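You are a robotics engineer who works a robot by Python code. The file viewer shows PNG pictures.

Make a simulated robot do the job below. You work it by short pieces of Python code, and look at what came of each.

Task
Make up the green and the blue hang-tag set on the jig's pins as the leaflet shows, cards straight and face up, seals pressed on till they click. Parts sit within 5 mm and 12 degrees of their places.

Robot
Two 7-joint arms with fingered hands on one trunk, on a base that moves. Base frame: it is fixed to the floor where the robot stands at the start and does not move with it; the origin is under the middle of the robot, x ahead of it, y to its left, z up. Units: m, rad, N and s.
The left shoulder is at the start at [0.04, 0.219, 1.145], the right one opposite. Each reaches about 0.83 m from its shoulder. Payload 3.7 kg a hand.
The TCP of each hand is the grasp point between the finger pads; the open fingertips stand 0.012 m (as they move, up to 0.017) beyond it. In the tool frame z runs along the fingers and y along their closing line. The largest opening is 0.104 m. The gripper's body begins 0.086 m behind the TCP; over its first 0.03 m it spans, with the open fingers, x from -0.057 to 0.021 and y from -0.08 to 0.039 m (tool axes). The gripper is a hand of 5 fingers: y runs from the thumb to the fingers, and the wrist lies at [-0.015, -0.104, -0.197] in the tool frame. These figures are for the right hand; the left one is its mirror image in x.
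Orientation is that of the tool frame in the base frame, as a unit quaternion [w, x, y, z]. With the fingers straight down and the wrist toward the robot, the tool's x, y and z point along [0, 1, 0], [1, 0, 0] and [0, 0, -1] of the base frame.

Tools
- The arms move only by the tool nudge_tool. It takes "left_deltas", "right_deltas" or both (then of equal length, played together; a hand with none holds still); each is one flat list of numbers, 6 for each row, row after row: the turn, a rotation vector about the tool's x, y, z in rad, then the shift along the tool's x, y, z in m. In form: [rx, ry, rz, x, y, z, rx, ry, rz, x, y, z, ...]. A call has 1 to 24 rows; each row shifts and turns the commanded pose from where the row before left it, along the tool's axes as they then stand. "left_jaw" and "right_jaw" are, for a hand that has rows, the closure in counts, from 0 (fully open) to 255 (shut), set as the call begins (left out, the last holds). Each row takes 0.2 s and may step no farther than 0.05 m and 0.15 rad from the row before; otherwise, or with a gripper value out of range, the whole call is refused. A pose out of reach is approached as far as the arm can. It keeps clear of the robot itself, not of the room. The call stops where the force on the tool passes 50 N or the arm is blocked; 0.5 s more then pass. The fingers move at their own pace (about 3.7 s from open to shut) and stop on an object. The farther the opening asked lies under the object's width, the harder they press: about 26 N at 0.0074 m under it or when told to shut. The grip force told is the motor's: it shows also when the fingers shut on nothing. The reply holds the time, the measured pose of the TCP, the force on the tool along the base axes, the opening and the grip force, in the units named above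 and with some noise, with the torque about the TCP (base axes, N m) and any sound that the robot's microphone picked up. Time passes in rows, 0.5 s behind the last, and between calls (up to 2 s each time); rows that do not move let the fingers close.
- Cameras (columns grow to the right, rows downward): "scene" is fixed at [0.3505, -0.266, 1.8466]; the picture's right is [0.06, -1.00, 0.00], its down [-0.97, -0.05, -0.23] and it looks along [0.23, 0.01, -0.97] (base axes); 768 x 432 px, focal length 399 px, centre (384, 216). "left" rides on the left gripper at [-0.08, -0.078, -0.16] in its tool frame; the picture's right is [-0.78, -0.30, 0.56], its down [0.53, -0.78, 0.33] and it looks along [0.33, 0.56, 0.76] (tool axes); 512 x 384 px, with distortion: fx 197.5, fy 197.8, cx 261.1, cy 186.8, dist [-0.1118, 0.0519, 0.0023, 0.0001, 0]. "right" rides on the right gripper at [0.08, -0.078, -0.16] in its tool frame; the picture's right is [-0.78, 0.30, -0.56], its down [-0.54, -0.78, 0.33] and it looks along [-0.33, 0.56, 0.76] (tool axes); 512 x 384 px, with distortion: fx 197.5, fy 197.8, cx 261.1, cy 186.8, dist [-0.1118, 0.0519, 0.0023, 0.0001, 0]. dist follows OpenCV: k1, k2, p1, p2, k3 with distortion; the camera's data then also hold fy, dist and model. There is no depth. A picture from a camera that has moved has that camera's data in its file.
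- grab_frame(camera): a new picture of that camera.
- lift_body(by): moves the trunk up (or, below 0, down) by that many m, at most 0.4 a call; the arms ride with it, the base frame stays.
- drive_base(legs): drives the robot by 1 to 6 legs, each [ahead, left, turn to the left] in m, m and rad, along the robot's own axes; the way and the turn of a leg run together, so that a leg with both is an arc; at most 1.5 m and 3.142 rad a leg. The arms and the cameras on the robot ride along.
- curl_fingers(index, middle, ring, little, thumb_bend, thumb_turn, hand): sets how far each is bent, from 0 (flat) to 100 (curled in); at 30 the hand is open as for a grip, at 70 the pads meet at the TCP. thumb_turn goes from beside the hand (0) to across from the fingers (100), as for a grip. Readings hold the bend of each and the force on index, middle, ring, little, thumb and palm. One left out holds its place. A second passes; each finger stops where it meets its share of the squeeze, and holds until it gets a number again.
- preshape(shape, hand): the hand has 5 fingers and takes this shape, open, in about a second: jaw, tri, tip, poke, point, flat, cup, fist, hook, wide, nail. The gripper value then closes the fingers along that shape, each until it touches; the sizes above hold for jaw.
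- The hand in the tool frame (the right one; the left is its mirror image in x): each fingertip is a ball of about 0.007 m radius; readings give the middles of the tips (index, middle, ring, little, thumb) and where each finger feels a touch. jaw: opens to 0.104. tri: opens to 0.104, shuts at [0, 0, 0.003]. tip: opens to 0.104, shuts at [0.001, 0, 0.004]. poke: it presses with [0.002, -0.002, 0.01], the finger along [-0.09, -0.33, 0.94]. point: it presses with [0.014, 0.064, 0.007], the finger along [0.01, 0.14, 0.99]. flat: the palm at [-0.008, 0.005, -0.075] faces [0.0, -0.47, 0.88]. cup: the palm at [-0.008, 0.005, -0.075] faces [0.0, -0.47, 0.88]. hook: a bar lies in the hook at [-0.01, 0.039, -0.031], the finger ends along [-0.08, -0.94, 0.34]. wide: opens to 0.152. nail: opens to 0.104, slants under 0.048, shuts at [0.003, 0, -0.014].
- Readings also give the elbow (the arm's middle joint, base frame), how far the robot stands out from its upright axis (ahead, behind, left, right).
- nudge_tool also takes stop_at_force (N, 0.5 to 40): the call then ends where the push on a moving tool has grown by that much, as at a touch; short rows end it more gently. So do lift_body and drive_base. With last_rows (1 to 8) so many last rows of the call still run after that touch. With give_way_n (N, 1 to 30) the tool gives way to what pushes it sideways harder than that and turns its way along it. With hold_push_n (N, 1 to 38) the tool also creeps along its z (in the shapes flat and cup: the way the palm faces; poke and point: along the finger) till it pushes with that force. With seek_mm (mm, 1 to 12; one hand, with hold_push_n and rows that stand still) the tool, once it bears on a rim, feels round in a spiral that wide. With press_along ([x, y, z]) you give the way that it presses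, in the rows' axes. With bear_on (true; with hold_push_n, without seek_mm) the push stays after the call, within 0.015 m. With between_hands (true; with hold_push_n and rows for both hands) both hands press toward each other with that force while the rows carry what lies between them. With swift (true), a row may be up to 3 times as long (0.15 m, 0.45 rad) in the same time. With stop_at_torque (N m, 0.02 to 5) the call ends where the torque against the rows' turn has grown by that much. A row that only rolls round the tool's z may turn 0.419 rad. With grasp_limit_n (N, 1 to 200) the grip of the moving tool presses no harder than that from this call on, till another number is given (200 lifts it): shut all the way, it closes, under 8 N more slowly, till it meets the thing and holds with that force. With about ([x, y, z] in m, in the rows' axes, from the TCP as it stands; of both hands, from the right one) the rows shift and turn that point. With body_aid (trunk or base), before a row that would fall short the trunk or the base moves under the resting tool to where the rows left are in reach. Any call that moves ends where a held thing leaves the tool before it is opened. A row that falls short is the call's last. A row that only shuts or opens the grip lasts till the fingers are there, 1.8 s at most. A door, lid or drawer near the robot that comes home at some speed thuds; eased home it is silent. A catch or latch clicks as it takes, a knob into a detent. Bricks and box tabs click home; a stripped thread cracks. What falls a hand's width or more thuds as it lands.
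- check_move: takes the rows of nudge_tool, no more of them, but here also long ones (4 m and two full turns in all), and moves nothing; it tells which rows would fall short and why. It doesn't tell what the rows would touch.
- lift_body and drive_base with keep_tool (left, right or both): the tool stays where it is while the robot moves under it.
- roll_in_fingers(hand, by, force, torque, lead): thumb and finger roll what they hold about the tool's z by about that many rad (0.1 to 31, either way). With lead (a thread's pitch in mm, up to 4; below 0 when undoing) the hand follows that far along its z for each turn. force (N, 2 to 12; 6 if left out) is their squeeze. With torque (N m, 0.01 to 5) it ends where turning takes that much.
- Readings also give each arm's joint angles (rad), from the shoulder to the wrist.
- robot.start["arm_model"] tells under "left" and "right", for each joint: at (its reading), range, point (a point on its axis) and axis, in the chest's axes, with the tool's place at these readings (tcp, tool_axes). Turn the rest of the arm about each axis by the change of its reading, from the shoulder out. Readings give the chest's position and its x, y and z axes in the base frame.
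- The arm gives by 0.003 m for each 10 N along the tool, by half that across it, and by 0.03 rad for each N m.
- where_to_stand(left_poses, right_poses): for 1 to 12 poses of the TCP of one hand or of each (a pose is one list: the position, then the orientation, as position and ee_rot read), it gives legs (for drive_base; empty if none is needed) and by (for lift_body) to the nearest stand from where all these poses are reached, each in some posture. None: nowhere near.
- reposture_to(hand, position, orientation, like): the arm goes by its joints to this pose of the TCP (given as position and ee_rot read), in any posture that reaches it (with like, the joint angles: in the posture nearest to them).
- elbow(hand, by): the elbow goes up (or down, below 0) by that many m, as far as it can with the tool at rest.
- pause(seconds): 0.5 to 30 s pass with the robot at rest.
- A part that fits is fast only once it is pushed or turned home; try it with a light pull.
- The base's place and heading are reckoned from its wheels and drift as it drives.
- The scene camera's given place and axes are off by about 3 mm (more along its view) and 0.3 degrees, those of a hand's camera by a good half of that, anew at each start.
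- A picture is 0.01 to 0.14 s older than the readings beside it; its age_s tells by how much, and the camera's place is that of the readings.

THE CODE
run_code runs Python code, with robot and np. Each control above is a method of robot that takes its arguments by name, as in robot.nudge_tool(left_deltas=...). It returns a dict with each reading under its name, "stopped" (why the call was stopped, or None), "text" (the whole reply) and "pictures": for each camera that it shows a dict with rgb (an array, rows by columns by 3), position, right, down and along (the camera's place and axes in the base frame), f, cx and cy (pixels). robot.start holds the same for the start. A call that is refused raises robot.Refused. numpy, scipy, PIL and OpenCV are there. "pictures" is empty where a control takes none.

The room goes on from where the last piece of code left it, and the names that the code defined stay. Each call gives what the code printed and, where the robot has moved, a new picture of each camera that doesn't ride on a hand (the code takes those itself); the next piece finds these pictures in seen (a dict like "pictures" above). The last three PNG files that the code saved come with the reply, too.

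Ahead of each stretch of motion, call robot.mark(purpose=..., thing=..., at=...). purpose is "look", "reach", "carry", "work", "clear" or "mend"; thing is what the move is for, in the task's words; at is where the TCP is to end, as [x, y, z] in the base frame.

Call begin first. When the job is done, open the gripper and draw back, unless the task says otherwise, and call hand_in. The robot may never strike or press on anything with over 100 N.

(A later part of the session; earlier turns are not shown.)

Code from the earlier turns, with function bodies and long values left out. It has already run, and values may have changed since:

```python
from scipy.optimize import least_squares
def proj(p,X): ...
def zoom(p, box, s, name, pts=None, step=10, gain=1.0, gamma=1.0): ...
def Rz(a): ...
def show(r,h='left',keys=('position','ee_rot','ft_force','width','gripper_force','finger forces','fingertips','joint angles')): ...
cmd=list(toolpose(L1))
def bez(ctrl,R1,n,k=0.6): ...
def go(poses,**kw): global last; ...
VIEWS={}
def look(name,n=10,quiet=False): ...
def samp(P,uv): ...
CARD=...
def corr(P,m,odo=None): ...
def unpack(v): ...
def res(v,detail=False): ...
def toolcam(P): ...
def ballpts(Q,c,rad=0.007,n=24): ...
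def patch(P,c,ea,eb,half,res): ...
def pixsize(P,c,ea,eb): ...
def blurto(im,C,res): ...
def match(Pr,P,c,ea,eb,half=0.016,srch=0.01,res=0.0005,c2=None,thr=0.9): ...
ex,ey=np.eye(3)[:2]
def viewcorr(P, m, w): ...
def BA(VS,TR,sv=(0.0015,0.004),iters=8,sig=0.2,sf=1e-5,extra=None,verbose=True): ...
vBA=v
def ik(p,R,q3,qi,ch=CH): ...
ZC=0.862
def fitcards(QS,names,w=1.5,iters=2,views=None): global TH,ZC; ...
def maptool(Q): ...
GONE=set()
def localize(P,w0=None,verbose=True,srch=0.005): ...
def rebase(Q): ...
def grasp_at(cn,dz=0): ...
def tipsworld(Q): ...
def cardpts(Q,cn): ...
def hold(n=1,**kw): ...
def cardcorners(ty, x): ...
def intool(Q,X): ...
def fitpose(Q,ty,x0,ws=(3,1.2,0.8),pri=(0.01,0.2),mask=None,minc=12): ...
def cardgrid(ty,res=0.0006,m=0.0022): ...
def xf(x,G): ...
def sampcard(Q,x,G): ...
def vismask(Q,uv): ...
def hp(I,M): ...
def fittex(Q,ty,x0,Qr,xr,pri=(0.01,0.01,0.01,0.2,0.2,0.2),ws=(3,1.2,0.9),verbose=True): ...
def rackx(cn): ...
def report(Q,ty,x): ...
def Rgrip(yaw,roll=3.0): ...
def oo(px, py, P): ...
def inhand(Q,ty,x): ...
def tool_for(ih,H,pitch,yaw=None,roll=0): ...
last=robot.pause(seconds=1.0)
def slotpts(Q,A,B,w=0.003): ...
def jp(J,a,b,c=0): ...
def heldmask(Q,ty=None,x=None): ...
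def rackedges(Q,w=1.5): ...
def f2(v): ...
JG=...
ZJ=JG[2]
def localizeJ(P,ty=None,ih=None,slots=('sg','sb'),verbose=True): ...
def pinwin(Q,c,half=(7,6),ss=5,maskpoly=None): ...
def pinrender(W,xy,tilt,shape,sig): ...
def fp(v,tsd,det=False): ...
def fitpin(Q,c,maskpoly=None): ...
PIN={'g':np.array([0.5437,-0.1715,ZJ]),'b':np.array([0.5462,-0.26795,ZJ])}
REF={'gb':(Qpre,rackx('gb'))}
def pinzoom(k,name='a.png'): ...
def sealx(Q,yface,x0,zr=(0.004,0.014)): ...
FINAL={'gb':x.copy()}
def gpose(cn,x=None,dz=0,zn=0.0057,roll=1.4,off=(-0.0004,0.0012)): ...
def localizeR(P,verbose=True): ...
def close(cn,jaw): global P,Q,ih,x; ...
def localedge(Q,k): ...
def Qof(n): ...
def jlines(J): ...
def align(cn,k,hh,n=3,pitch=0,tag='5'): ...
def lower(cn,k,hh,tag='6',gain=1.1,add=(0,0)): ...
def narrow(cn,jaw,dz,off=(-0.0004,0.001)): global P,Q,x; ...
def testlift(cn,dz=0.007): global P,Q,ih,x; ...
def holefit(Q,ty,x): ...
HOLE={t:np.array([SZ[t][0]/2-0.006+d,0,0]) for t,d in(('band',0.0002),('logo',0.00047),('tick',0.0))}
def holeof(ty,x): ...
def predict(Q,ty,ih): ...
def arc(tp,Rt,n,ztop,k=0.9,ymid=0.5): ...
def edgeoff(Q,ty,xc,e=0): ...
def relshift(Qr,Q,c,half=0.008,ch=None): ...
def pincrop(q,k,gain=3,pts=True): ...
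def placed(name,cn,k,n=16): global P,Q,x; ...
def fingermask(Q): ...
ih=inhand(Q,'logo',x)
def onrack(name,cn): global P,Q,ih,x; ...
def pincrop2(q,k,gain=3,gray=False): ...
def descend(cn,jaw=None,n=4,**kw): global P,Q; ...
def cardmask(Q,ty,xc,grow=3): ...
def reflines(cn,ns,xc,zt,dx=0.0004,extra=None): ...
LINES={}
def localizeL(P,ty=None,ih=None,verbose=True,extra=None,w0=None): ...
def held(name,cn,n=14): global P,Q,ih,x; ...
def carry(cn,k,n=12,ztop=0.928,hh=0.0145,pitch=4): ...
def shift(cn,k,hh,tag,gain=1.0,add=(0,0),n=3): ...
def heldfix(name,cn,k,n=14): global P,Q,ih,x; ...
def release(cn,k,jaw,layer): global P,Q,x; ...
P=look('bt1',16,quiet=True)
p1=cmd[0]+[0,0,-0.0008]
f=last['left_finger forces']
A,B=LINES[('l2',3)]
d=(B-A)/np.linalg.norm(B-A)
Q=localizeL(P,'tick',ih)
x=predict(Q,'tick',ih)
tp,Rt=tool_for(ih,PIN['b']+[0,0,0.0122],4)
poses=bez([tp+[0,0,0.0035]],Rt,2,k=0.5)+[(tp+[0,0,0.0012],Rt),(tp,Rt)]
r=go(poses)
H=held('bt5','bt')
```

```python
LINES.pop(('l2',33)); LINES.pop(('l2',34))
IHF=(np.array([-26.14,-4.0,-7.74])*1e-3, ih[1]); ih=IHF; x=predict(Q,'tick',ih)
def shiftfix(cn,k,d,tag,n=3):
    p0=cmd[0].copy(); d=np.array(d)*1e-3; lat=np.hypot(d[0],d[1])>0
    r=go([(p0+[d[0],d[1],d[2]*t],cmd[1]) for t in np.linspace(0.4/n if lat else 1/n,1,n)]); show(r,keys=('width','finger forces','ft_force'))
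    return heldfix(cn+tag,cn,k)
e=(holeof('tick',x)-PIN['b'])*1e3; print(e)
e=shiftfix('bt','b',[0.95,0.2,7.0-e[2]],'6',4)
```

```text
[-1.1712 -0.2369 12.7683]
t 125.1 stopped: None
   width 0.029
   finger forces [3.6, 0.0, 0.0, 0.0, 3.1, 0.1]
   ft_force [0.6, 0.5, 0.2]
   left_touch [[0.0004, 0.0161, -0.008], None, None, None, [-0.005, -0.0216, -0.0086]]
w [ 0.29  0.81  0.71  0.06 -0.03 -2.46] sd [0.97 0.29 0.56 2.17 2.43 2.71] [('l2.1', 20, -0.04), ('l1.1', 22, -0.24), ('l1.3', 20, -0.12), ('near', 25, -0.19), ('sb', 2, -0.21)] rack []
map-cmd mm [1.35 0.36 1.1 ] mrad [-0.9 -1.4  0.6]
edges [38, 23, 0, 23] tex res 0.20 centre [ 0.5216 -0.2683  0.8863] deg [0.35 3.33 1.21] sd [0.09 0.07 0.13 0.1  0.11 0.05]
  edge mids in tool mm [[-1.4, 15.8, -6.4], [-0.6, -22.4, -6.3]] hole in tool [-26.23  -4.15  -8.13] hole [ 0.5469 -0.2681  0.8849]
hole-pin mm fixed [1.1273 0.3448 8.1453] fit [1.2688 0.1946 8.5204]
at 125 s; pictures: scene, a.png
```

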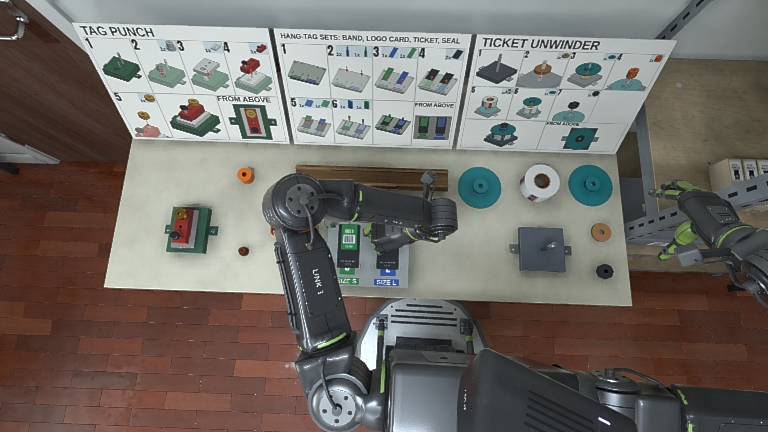

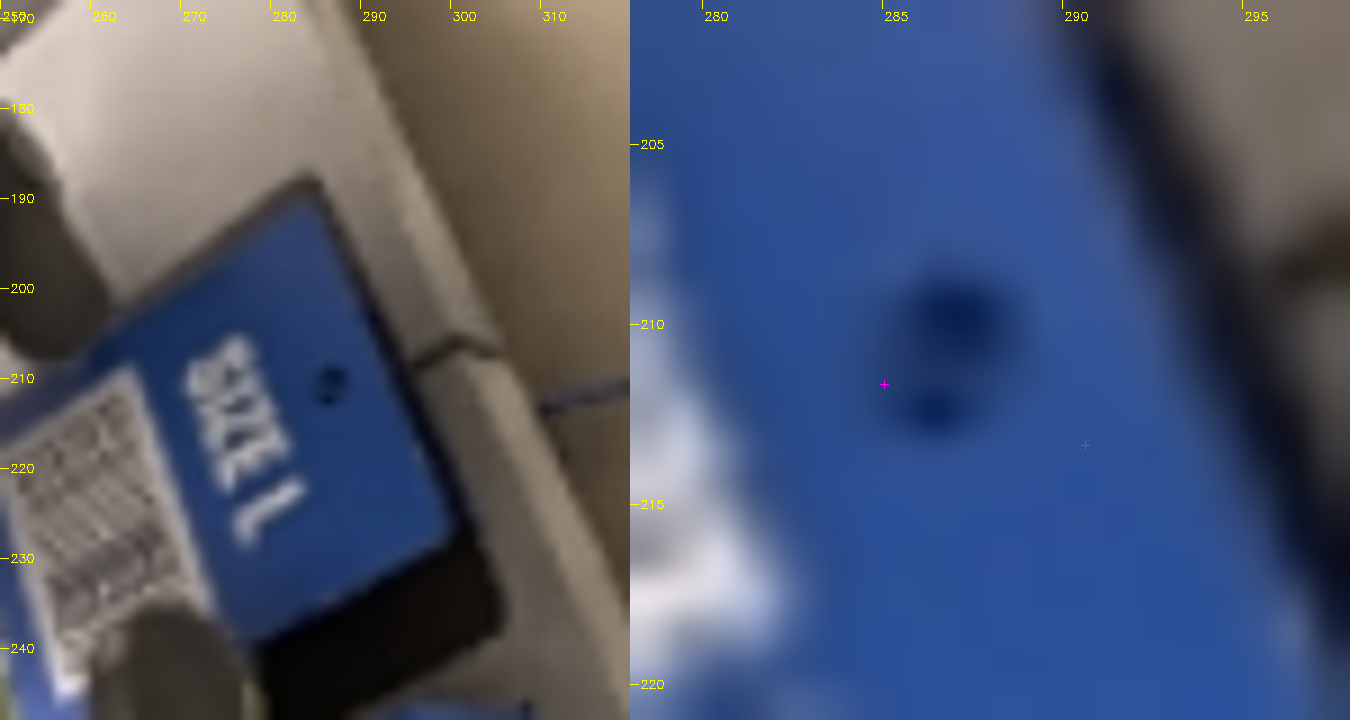

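```python
def pmatch(Qr,Q,c,half=0.006,res=0.0004,ea=None,eb=None,it=3):
    # sub-pixel shift of a planar patch between two views, colour, gain/offset free; returns uv in Q, 2x2 information (px), residual
    ea=-ey if ea is None else ea; eb=-ex if eb is None else eb
    s=np.arange(-half,half+1e-9,res); A,B=np.meshgrid(s,s); X=(np.array(c)+A[...,None]*ea+B[...,None]*eb).reshape(-1,3)
    ur=proj(Qr,X); u=proj(Q,X)
    ok=np.ones(len(X),bool)
    for q,v in((Qr,ur),(Q,u)):
        ok&=(v.min(1)>3)&(v[:,0]<509)&(v[:,1]<381)
        if 'mask' in q: ok&=~q['mask'][np.clip(v[:,1].astype(int),0,383),np.clip(v[:,0].astype(int),0,511)]
    if ok.mean()<0.6: return None
    T=samp(Qr,ur[ok]); u=u[ok]; a=A.ravel()[ok]/half; b=B.ravel()[ok]/half
    Bq=[np.linalg.qr(np.c_[T[:,k],T[:,k]*a,T[:,k]*b,1+0*a])[0] for k in range(3)]
    def f(d):
        I=samp(Q,u+d); return np.concatenate([I[:,k]-Bq[k]@(Bq[k].T@I[:,k]) for k in range(3)])/np.linalg.norm(I-I.mean(0))
    best=min(((np.sum(f(np.array([i,j],float))**2),i,j) for i in range(-3,4) for j in range(-3,4)))
    d=np.array(best[1:],float)
    for _ in range(8):
        J=np.stack([(f(d+e_)-f(d-e_))/0.4 for e_ in np.eye(2)*0.2],1); r_=f(d); d-=np.clip(np.linalg.solve(J.T@J+1e-4*np.eye(2),J.T@r_),-.5,.5)
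    return proj(Q,c)[0]+d,J.T@J,float(np.linalg.norm(f(d)))
def localizeP(P,refs,mask=None,verbose=True,w0=None):
    w=P['w'].copy() if w0 is None else w0
    for it in range(2):
        Q=viewcorr(P,vBA[:6],w); Q['mask']=P['mask'] if mask is None else mask(Q); O=[]
        for Qr,pts in refs:
            for nm,c,hf in pts:
                m=pmatch(Qr,Q,c,hf)
                if m is not None and m[2]<0.45:
                    ev,V=np.linalg.eigh(m[1]); O.append((nm,np.array(c),m[0],(V*np.sqrt(ev/ev.max()))/(0.06+0.5*m[2]),m[2]))
        def f(w,det=False):
            q=viewcorr(P,vBA[:6],w); e=[proj(q,c)[0]-u for _,c,u,_,_ in O]
            if det: return e
            return np.concatenate([e_@o[3] for e_,o in zip(e,O)]+[(w-WP)/np.array([.0009]*3+[.002]*3)])
        s=least_squares(f,w,x_scale=1e-3,loss='soft_l1',f_scale=1.5); w=s.x
    P['w']=w
    if verbose: print('w',np.round(w*1e3,2),'sd',np.round(np.sqrt(np.diag(np.linalg.inv(s.jac.T@s.jac)))*1e3,2),[(o[0],round(o[4],2),np.round(e_,2).tolist()) for o,e_ in zip(O,f(w,True))])
    return viewcorr(P,vBA[:6],w)
Rj=Rz(np.degrees(JG[3]))
def jpts():
    L=[]
    for k in 'gb': L.append(('slot'+k,PIN[k]+Rj@[0.0105,0,0],0.004))
    L.append(('jfr',jp(JG,JG[6],-JG[5]),0.006)); L.append(('jfl',jp(JG,JG[6],JG[5]),0.006))
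    for cn in('l1','l2'):
        Cc=cardcorners('logo',FINAL[cn])
        for i in range(4): L.append((cn+'c%d'%i,Cc[i]+[0.0004,0,0],0.005))
    L.append(('gtext',FINAL['gt'][:3]+[0.012,0,0],0.012))
    L.append(('jr',jp(JG,-0.05,-JG[5]),0.01)); L.append(('jf',jp(JG,JG[6],0),0.01))
    return L
WP=VIEWS['bt5']['w'].copy()
QR5=Qof('bt5'); QR5['mask']=VIEWS['bt5']['mask']
Pn=dict(VIEWS['bt4']); q=localizeP(Pn,[(QR5,jpts())]); print('bt4 diff',(maptool(q)[0]-maptool(Qof('bt4'))[0])*1e3)
Q=localizeP(P,[(QR5,jpts())]); rebase(Q); x=predict(Q,'tick',IHF); print((holeof('tick',x)-PIN['b'])*1e3); pinzoom('b')
```

```text
w [-0.22 -0.27 -0.46 -1.06  0.61 -0.71] sd [0.35 0.25 0.45 1.61 1.89 1.09] [('slotg', 0.16, [-3.55, -4.61]), ('slotb', 0.2, [0.19, 0.07]), ('jfr', 0.34, [0.11, -0.01]), ('jfl', 0.1, [-0.03, 0.14]), ('l1c0', 0.29, [3.2, -3.24]), ('l1c1', 0.1, [0.19, -0.1]), ('l2c0', 0.11, [-0.05, 0.1]), ('l2c1', 0.1, [-0.07, -0.08]), ('jf', 0.1, [0.01, -0.47])]
bt4 diff [0.1848 0.0409 0.0368]
w [-0.23  0.67  0.2   1.42  0.57 -2.28] sd [0.35 0.26 0.45 1.79 1.89 1.17] [('slotg', 0.22, [0.14, -0.14]), ('slotb', 0.25, [0.02, -0.18]), ('jfr', 0.29, [-0.36, 0.19]), ('jfl', 0.09, [-0.15, 0.08]), ('l1c0', 0.28, [0.08, -0.29]), ('l1c1', 0.1, [0.05, -0.14]), ('l2c0', 0.18, [2.12, 3.47]), ('l2c1', 0.1, [0.04, -0.12]), ('jf', 0.09, [1.8, 4.03])]
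map-cmd mm [-0.63  0.05 -0.34] mrad [1.4 0.6 0.2]
[0.503  0.3903 7.781 ]
at 125 s; pictures: a.png
```

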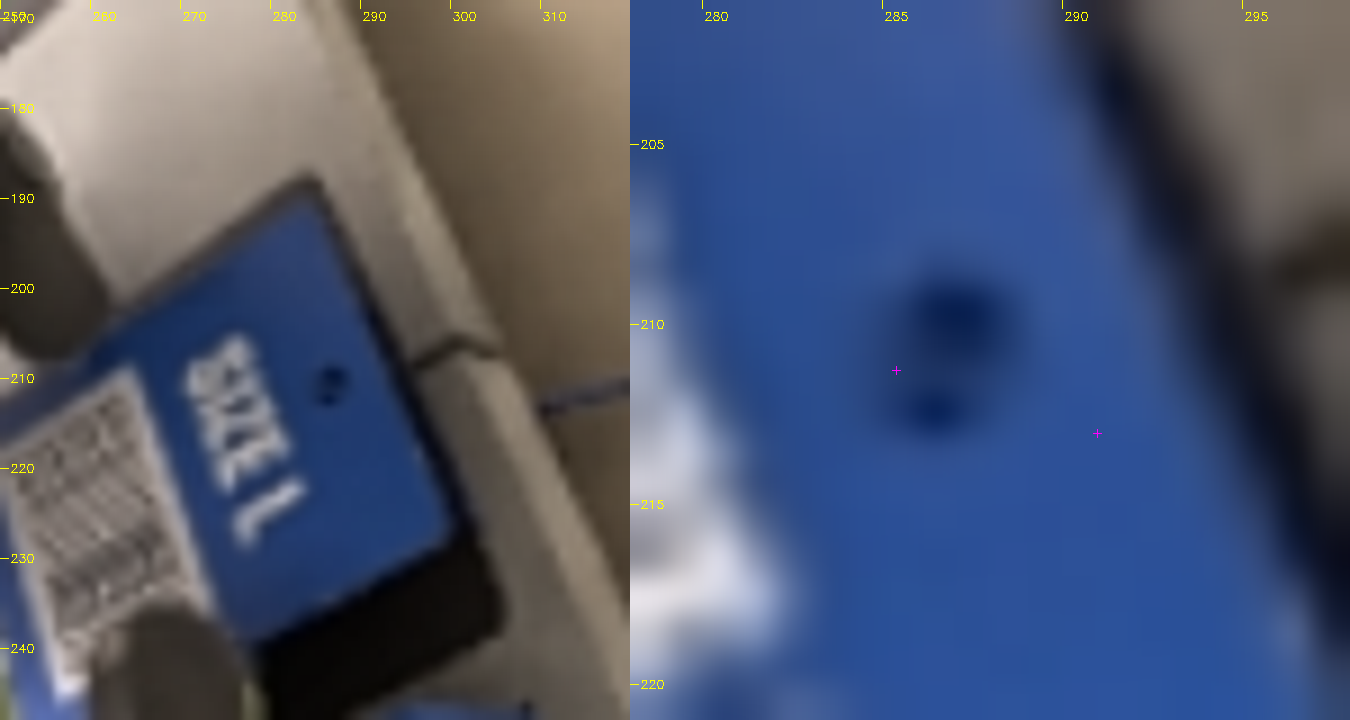

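```python
def heldfix(name,cn,k,n=14):
    global Q,P,x,ih
    ty=CARD[cn][0]; ih=IHF; P=look(name,n,quiet=True); Q=localizeL(P,ty,ih,verbose=False); Q=localizeP(P,[(QR5,jpts())]); rebase(Q)
    xf=fittex(Q,ty,predict(Q,ty,ih),*REF[cn],ws=(1.5,1.0,0.9)); report(Q,ty,xf); x=predict(Q,ty,ih)
    print('hole-pin mm fixed',(holeof(ty,x)-PIN[k])*1e3,'fit',(holeof(ty,xf)-PIN[k])*1e3); pinzoom(k); return (holeof(ty,x)-PIN[k])*1e3
e=shiftfix('bt','b',[-0.35,-0.3,-1.9],'6b',2)
```

```text
t 125.7 stopped: None
   width 0.029
   finger forces [3.5, 0.0, 0.0, 0.1, 3.0, 0.0]
   ft_force [0.1, 0.3, 0.7]
   left_touch [[-0.0006, 0.0166, -0.008], None, None, None, [-0.0049, -0.021, -0.0086]]
w [ 0.39  1.    0.46  0.69  0.37 -1.45] sd [0.35 0.24 0.42 1.67 1.95 1.14] [('slotg', 0.16, [0.01, 0.02]), ('slotb', 0.26, [-0.04, 0.04]), ('jfr', 0.31, [-0.31, 0.28]), ('jfl', 0.1, [-0.11, 0.01]), ('l1c0', 0.25, [0.15, -0.04]), ('l1c1', 0.1, [-0.02, 0.13]), ('l2c0', 0.14, [-0.2, -0.21]), ('l2c1', 0.09, [0.15, -0.17]), ('jf', 0.09, [2.08, 4.6])]
map-cmd mm [-0.41  0.6  -0.04] mrad [ 0.2  0.9 -0.5]
edges [38, 23, 0, 23] tex res 0.21 centre [ 0.52   -0.2678  0.8836] deg [0.29 3.71 1.25] sd [0.09 0.07 0.13 0.1  0.11 0.05]
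  edge mids in tool mm [[-1.2, 16.0, -6.0], [-0.4, -22.2, -5.9]] hole in tool [-26.02  -3.93  -7.58] hole [ 0.5452 -0.2676  0.882 ]
hole-pin mm fixed [-0.2562  0.6761  5.8166] fit [-0.3938  0.7435  5.6737]
at 126 s; pictures: scene, a.png
```

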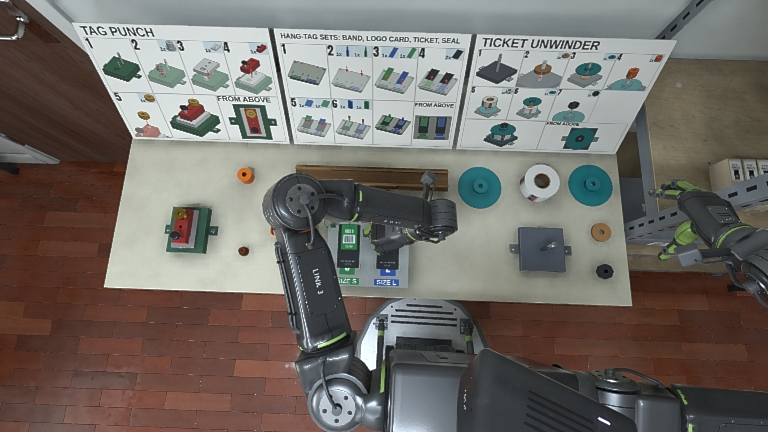

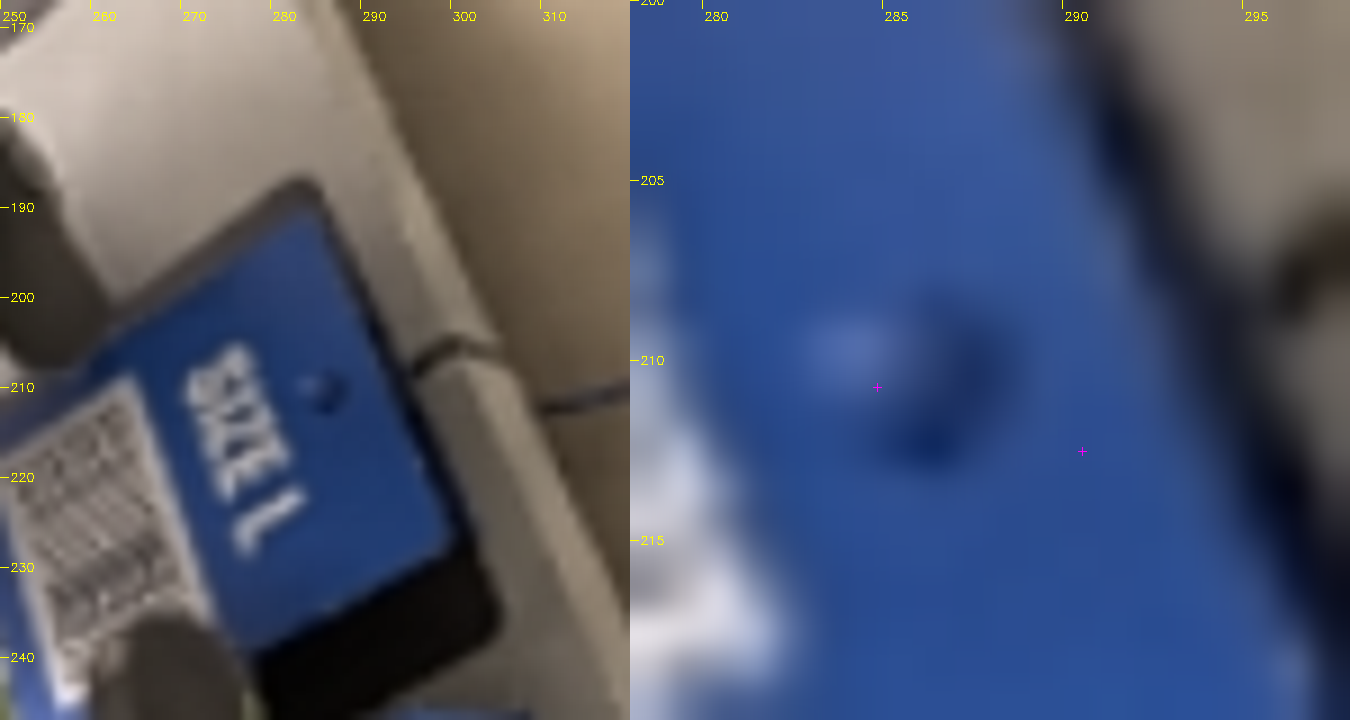

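```python
e=shiftfix('bt','b',[0.1,-0.35,-2.4],'6c',3)
```

```text
t 126.5 stopped: None
   width 0.0292
   finger forces [4.7, 0.1, 0.1, 0.0, 3.0, 0.1]
   ft_force [1.0, 0.1, 0.5]
   left_touch [[-0.0014, 0.0158, -0.008], None, None, None, [-0.0034, -0.0214, -0.0084]]
w [-0.08 -0.22  0.25 -0.03  0.46 -2.47] sd [0.33 0.22 0.39 1.56 1.92 1.1 ] [('slotg', 0.26, [0.1, -0.06]), ('slotb', 0.26, [-0.08, 0.01]), ('jfr', 0.28, [-0.59, 0.23]), ('jfl', 0.12, [-0.08, -0.09]), ('l1c0', 0.21, [5.41, 5.22]), ('l1c1', 0.11, [-0.06, -0.12]), ('l2c0', 0.07, [0.15, -0.0]), ('l2c1', 0.09, [0.06, 0.02]), ('jf', 0.09, [1.57, 3.53])]
map-cmd mm [ 0.05 -0.28 -0.74] mrad [ 0.8 -0.8  1.3]
edges [37, 23, 0, 27] tex res 0.20 centre [ 0.5204 -0.2687  0.881 ] deg [-0.04  3.84  1.56] sd [0.09 0.07 0.13 0.1  0.11 0.05]
  edge mids in tool mm [[-1.3, 15.7, -6.4], [-0.7, -22.5, -6.6]] hole in tool [-26.26  -4.07  -8.02] hole [ 0.5457 -0.2683  0.8793]
hole-pin mm fixed [-0.1054  0.0734  2.699 ] fit [0.0517 0.0069 2.9644]
at 127 s; pictures: scene, a.png
```

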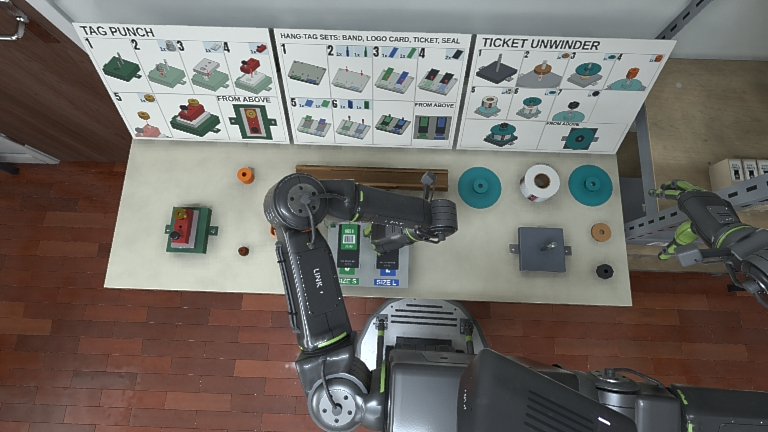

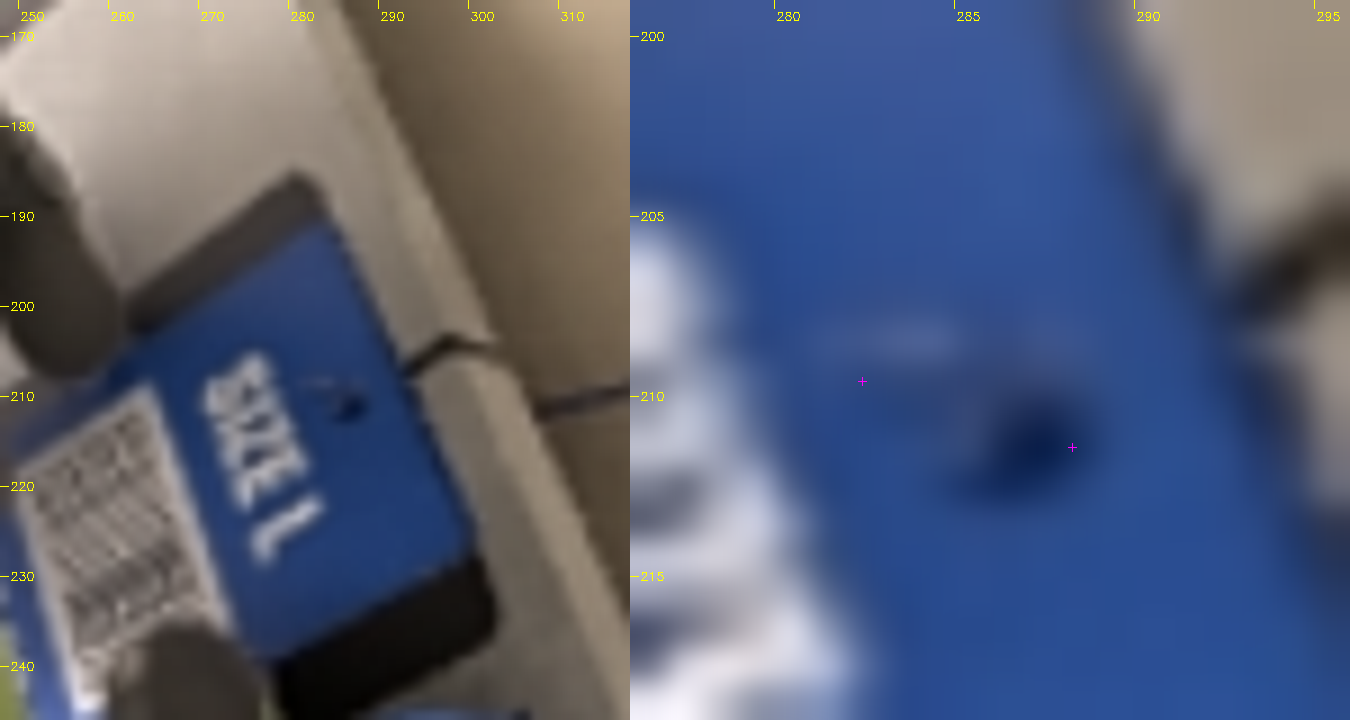

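```python
print(cmd[0])
r=go([(cmd[0]+[0,0.0001,0.0020],cmd[1])]); show(r,keys=('width','finger forces','ft_force','fingertips'))
e=heldfix('bt6d','bt','b'); print(cmd[0])
```

```text
[ 0.5184 -0.2653  0.8747]
t 127.2 stopped: None
   width 0.0291
   finger forces [3.7, 0.0, 0.0, 0.1, 3.6, 0.1]
   ft_force [-0.3, -1.0, -0.7]
   fingertips [[-0.0018, 0.0198, -0.0136], [0.0088, -0.0041, -0.0493], [0.0248, -0.0069, -0.0561], [0.0356, -0.008, -0.0629], [-0.0024, -0.024, -0.0153]]
   left_touch [[0.0004, 0.0162, -0.0091], None, None, None, [-0.0041, -0.0208, -0.0098]]
w [ 0.05  0.39 -1.01  1.45  0.16 -0.13] sd [0.36 0.25 0.48 1.87 1.99 1.25] [('slotg', 0.21, [-2.99, -4.64]), ('slotb', 0.23, [0.07, -0.02]), ('jfr', 0.28, [-0.45, -0.04]), ('jfl', 0.1, [-0.01, 0.04]), ('l1c0', 0.29, [3.09, -3.36]), ('l1c1', 0.1, [0.01, 0.18]), ('l2c0', 0.08, [0.25, -0.03]), ('l2c1', 0.1, [0.13, -0.01]), ('jf', 0.11, [1.41, 3.26])]
map-cmd mm [-0.84  0.11 -1.  ] mrad [-0.2 -0.3 -1.2]
edges [35, 24, 0, 27] tex res 0.20 centre [ 0.5193 -0.2684  0.8814] deg [0.55 4.45 1.49] sd [0.09 0.07 0.13 0.1  0.12 0.05]
  edge mids in tool mm [[-1.1, 15.8, -6.0], [-0.5, -22.5, -5.8]] hole in tool [-26.07  -4.03  -7.15] hole [ 0.5445 -0.2681  0.8795]
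hole-pin mm fixed [-0.9506  0.2543  3.7047] fit [-1.0957  0.2246  3.1255]
[ 0.5176 -0.2651  0.8757]
at 127 s; pictures: scene, a.png
```

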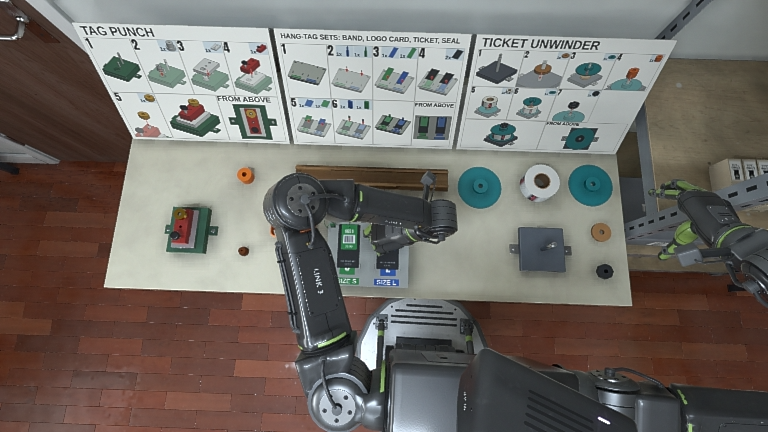

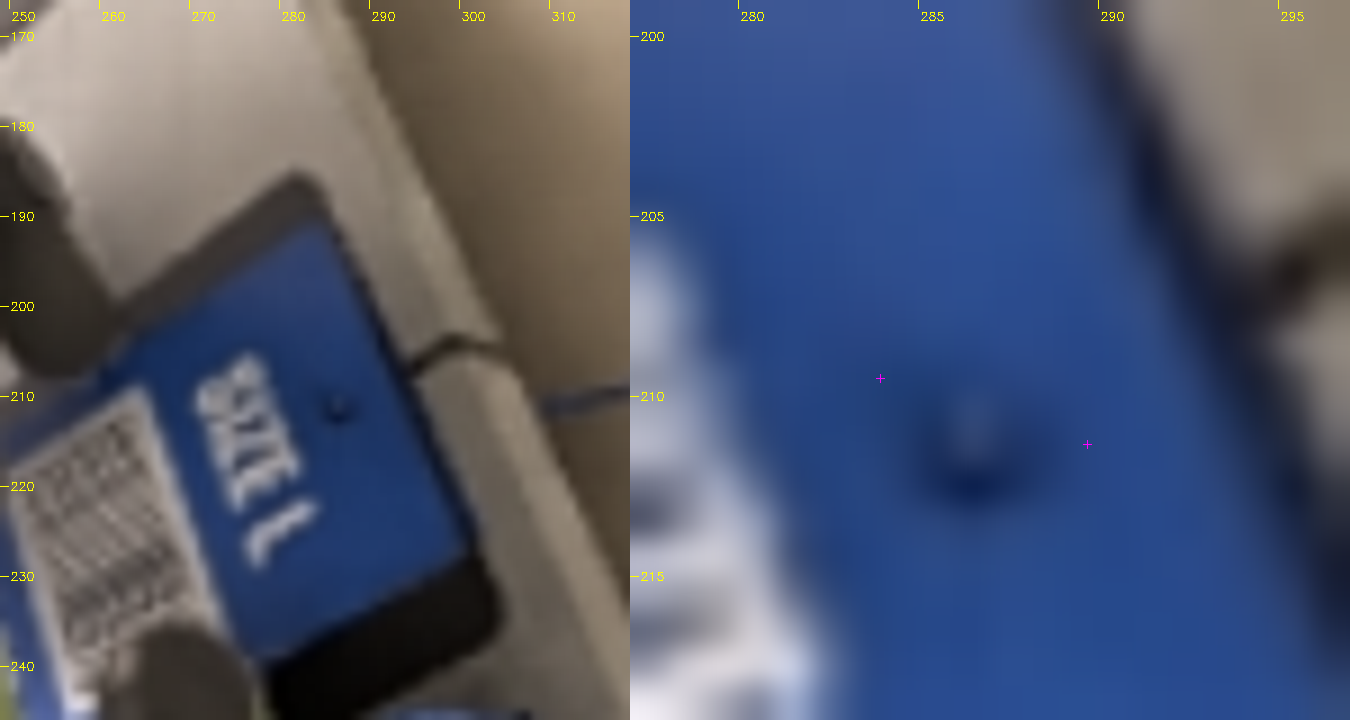

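```python
robot.mark(purpose='clear',thing='blue ticket',at=[float(v) for v in cmd[0]+[0,0,0.002]])
p0=cmd[0].copy(); x0=x.copy()
r=go([(p0+np.array(d)*1e-3,cmd[1]) for d in ([0.2,0,0.4],[0.3,-0.2,1.1],[0.3,-0.4,2.0])],left_jaw=156); show(r,keys=('width','finger forces','fingertips','ft_force'))
x0[2]=ZJ+0.0023; x0[3:5]=0; FINAL['bt']=x0
P=look('bt7',20,quiet=True); Q=localizeL(P); Q=localizeP(P,[(QR5,jpts())]); rebase(Q)
x=fittex(Q,'tick',x0,*REF['bt'],ws=(1.5,1,0.9)); report(Q,'tick',x); print('hole-pin mm',(holeof('tick',x)-PIN['b'])*1e3); pinzoom('b'); FINAL['bt']=x.copy()
zoom(P,(220,120,380,300),6,'c.png',gain=1.5)
```

```text
t 128.4 stopped: None
   width 0.0411
   finger forces [0.1, 0.1, 0.1, 0.0, 0.0, 0.0]
   fingertips [[-0.0005, 0.027, -0.0143], [0.0086, -0.0047, -0.0469], [0.0245, -0.0068, -0.0548], [0.0376, -0.0083, -0.0626], [-0.0011, -0.0279, -0.015]]
   ft_force [-0.9, 0.4, -1.1]
w [ 0.08  0.51 -0.1   2.54  0.57 -2.94] sd [0.96 0.27 0.52 2.   2.42 2.68] [('l2.1', 20, -0.11), ('l2.3', 13, -0.17), ('l1.1', 23, -0.33), ('l1.3', 10, -0.05), ('near', 25, -0.12), ('sb', 2, -0.15)] rack []
w [0.33 0.87 0.09 1.8  0.15 0.69] sd [0.36 0.26 0.45 1.85 1.99 1.28] [('slotg', 0.18, [-0.05, -0.15]), ('slotb', 0.18, [0.09, -0.12]), ('jfr', 0.28, [-0.32, 0.14]), ('jfl', 0.11, [-0.0, -0.06]), ('l1c0', 0.2, [-2.53, 4.04]), ('l1c1', 0.12, [-0.03, -0.08]), ('l2c0', 0.11, [0.12, 0.08]), ('l2c1', 0.12, [0.11, -0.08]), ('jf', 0.09, [1.64, 3.62])]
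map-cmd mm [ 0.33 -0.4  -0.01] mrad [-1.2 -0.2  1. ]
edges [36, 23, 0, 34] tex res 0.28 centre [ 0.5185 -0.27    0.8803] deg [-7.72 -0.17  5.26] sd [0.09 0.07 0.13 0.07 0.09 0.05]
  edge mids in tool mm [[0.9, 14.8, 0.2], [-0.3, -23.0, -5.4]] hole in tool [-24.8   -3.11  -5.81] hole [ 0.5437 -0.268   0.8803]
hole-pin mm [-1.9231  0.3239  3.9671]
at 129 s; pictures: scene, a.png, c.png
```

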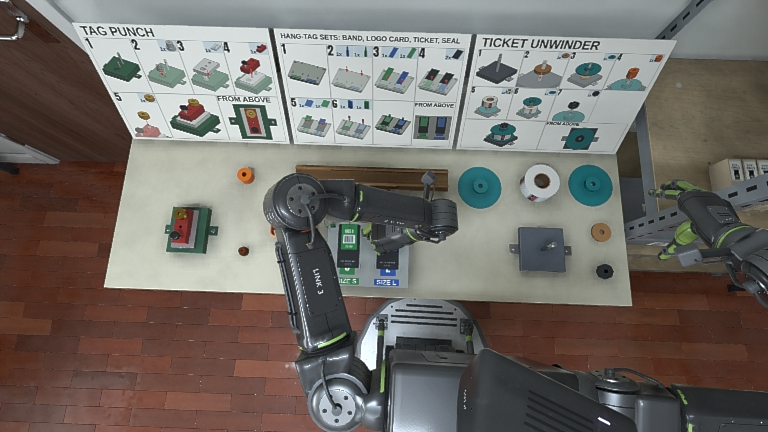

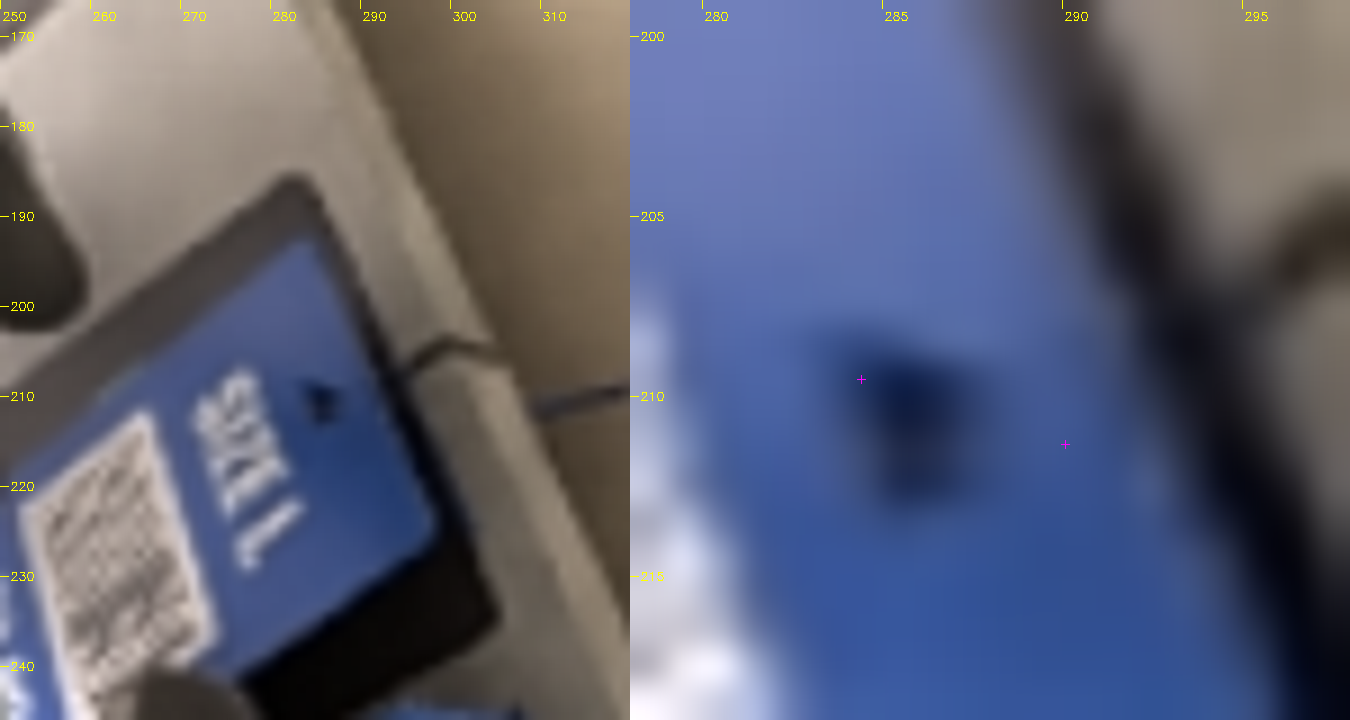

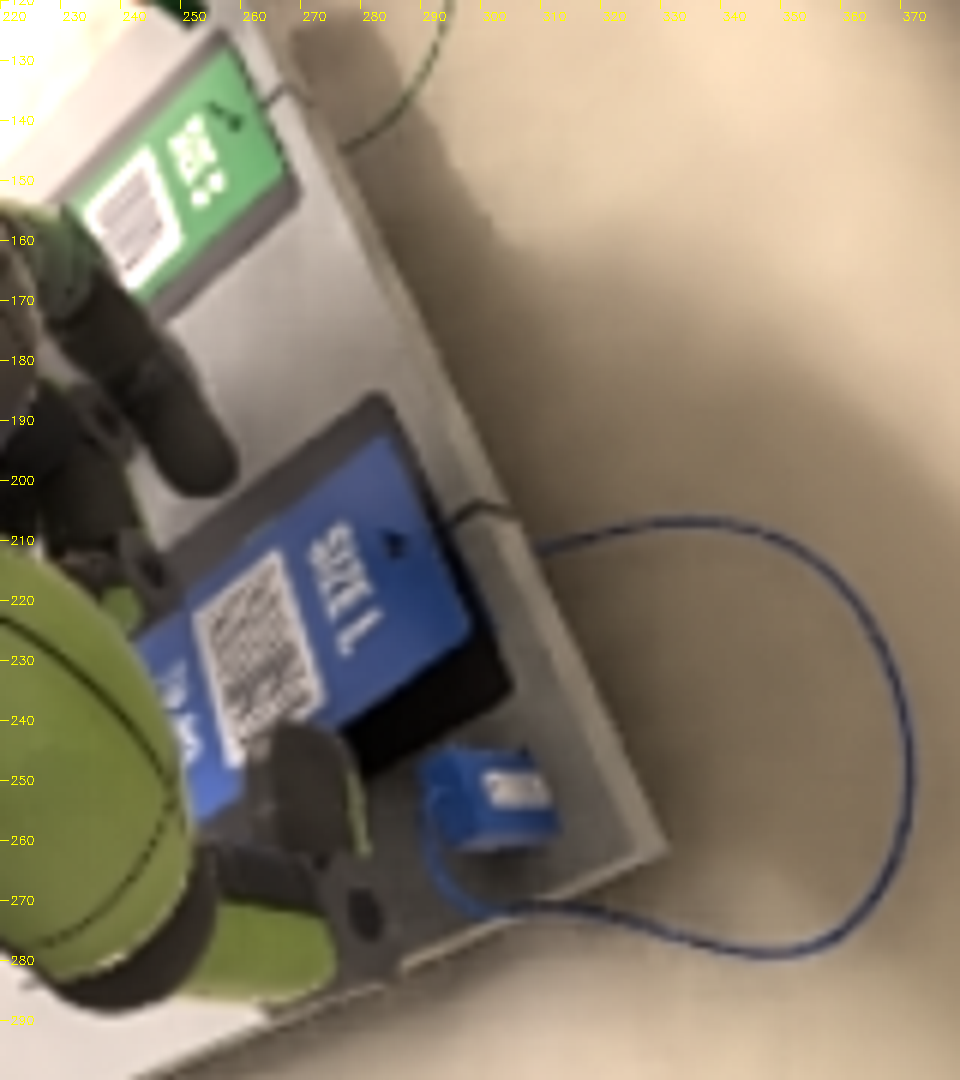

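```python
robot.mark(purpose='mend',thing='blue ticket',at=[float(v) for v in cmd[0]+[0.001,0,-0.0025]])
def lookbt(name):
    global P,Q,x,ih
    P=look(name,16,quiet=True); Q=localizeL(P,verbose=False); Q=localizeP(P,[(QR5,jpts())],verbose=False); rebase(Q)
    x=fittex(Q,'tick',x,*REF['bt'],ws=(2,1.2,0.9)); report(Q,'tick',x); FINAL['bt']=x.copy(); ih=inhand(Q,'tick',x)
    print('hole-pin mm',(holeof('tick',x)-PIN['b'])*1e3,'corner z',np.round((cardcorners('tick',x)[:,2]-ZJ)*1e3,1),'tcp',cmd[0]); pinzoom('b')
r=go(bez([cmd[0]+[0.0003,0,-0.0035]],cmd[1],2)); show(r,keys=('width','finger forces','fingertips','ft_force'))
x[3]*=0.3; x[2]-=0.001
lookbt('bt8')
```

```text
t 129.2 stopped: None
   width 0.0409
   finger forces [0.1, 0.0, 0.0, 0.1, 0.0, 0.1]
   fingertips [[-0.0005, 0.027, -0.0143], [0.0086, -0.0047, -0.0469], [0.0245, -0.0068, -0.0548], [0.0376, -0.0083, -0.0626], [-0.0011, -0.0279, -0.015]]
   ft_force [0.6, 0.1, 0.3]
map-cmd mm [-0.12  0.24  1.15] mrad [ 3.9  0.6 -1.4]
edges [38, 22, 0, 35] tex res 0.25 centre [ 0.5188 -0.2698  0.8799] deg [-3.21 -1.4   5.14] sd [0.09 0.07 0.13 0.07 0.09 0.04]
  edge mids in tool mm [[1.1, 14.9, -3.1], [-0.4, -23.2, -5.9]] hole in tool [-24.6   -3.16  -8.31] hole [ 0.544  -0.2679  0.8804]
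hole-pin mm [-1.6249  0.4463  4.1008] corner z [3.1 5.3 3.9 1.8] tcp [ 0.5184 -0.2657  0.8754]
at 129 s; pictures: scene, a.png
```

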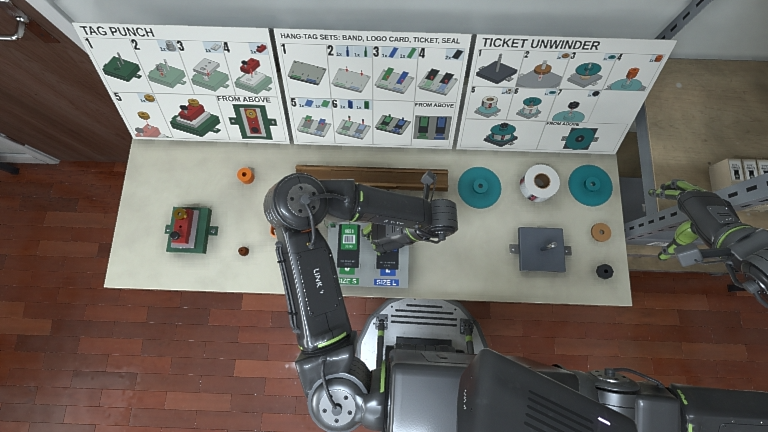

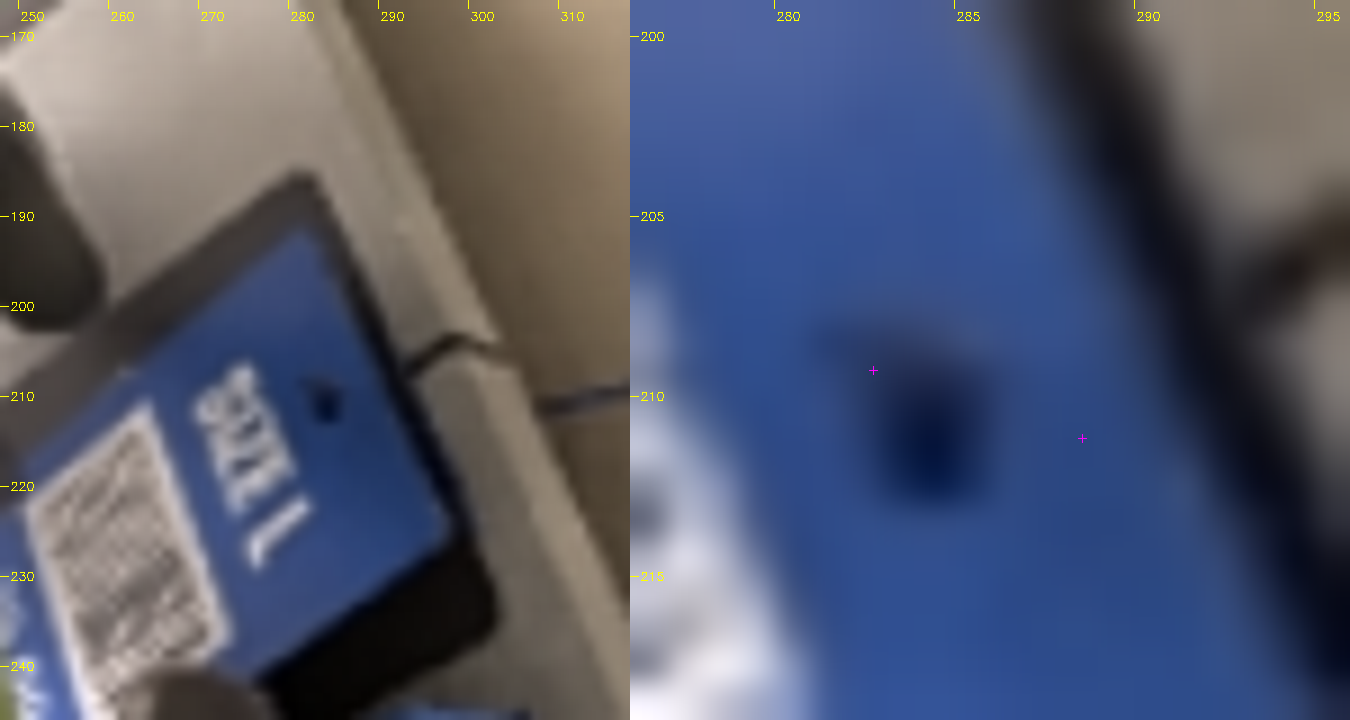

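```python
p1=cmd[0]+[0,-0.0005,-0.0004]
r=go([(p1,cmd[1])]*3,left_jaw=183,grasp_limit_n=3); show(r,keys=('width','finger forces','fingertips','ft_force'))
lookbt('bt9')
zoom(P,(220,170,340,290),8,'c.png',gain=1.5,pts=proj(Q,np.vstack([cardcorners('tick',x),cardcorners('logo',FINAL['l2'])+[0.0004,0,0]])))
```

```text
t 130.7 stopped: None
   width 0.0309
   finger forces [2.5, 0.1, 0.1, 0.0, 3.7, 0.0]
   fingertips [[-0.0024, 0.0204, -0.0137], [0.0081, -0.0035, -0.0524], [0.025, -0.0059, -0.0612], [0.0378, -0.0076, -0.0662], [-0.0018, -0.0249, -0.0152]]
   ft_force [-0.1, 0.4, 0.3]
   left_mean force [-0.2, 0.51, 0.83]
   left_touch [[-0.0042, 0.0173, -0.007], None, None, None, [-0.0017, -0.0197, -0.0088]]
   right_mean force [-0.33, 0.02, -0.05]
map-cmd mm [ 0.42 -0.36 -0.83] mrad [-1.8 -0.2  0.4]
edges [27, 26, 0, 27] tex res 0.24 centre [ 0.52   -0.2685  0.879 ] deg [-2.46  0.68  1.93] sd [0.09 0.07 0.13 0.08 0.1  0.05]
  edge mids in tool mm [[-0.8, 17.1, -4.0], [-0.2, -21.1, -5.9]] hole in tool [-25.62  -2.49  -7.87] hole [ 0.5453 -0.268   0.8787]
hole-pin mm [-0.2755  0.321   2.3282] corner z [1.4 3.1 3.8 2.2] tcp [ 0.5188 -0.2665  0.8742]
at 131 s; pictures: scene, a.png, c.png
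```

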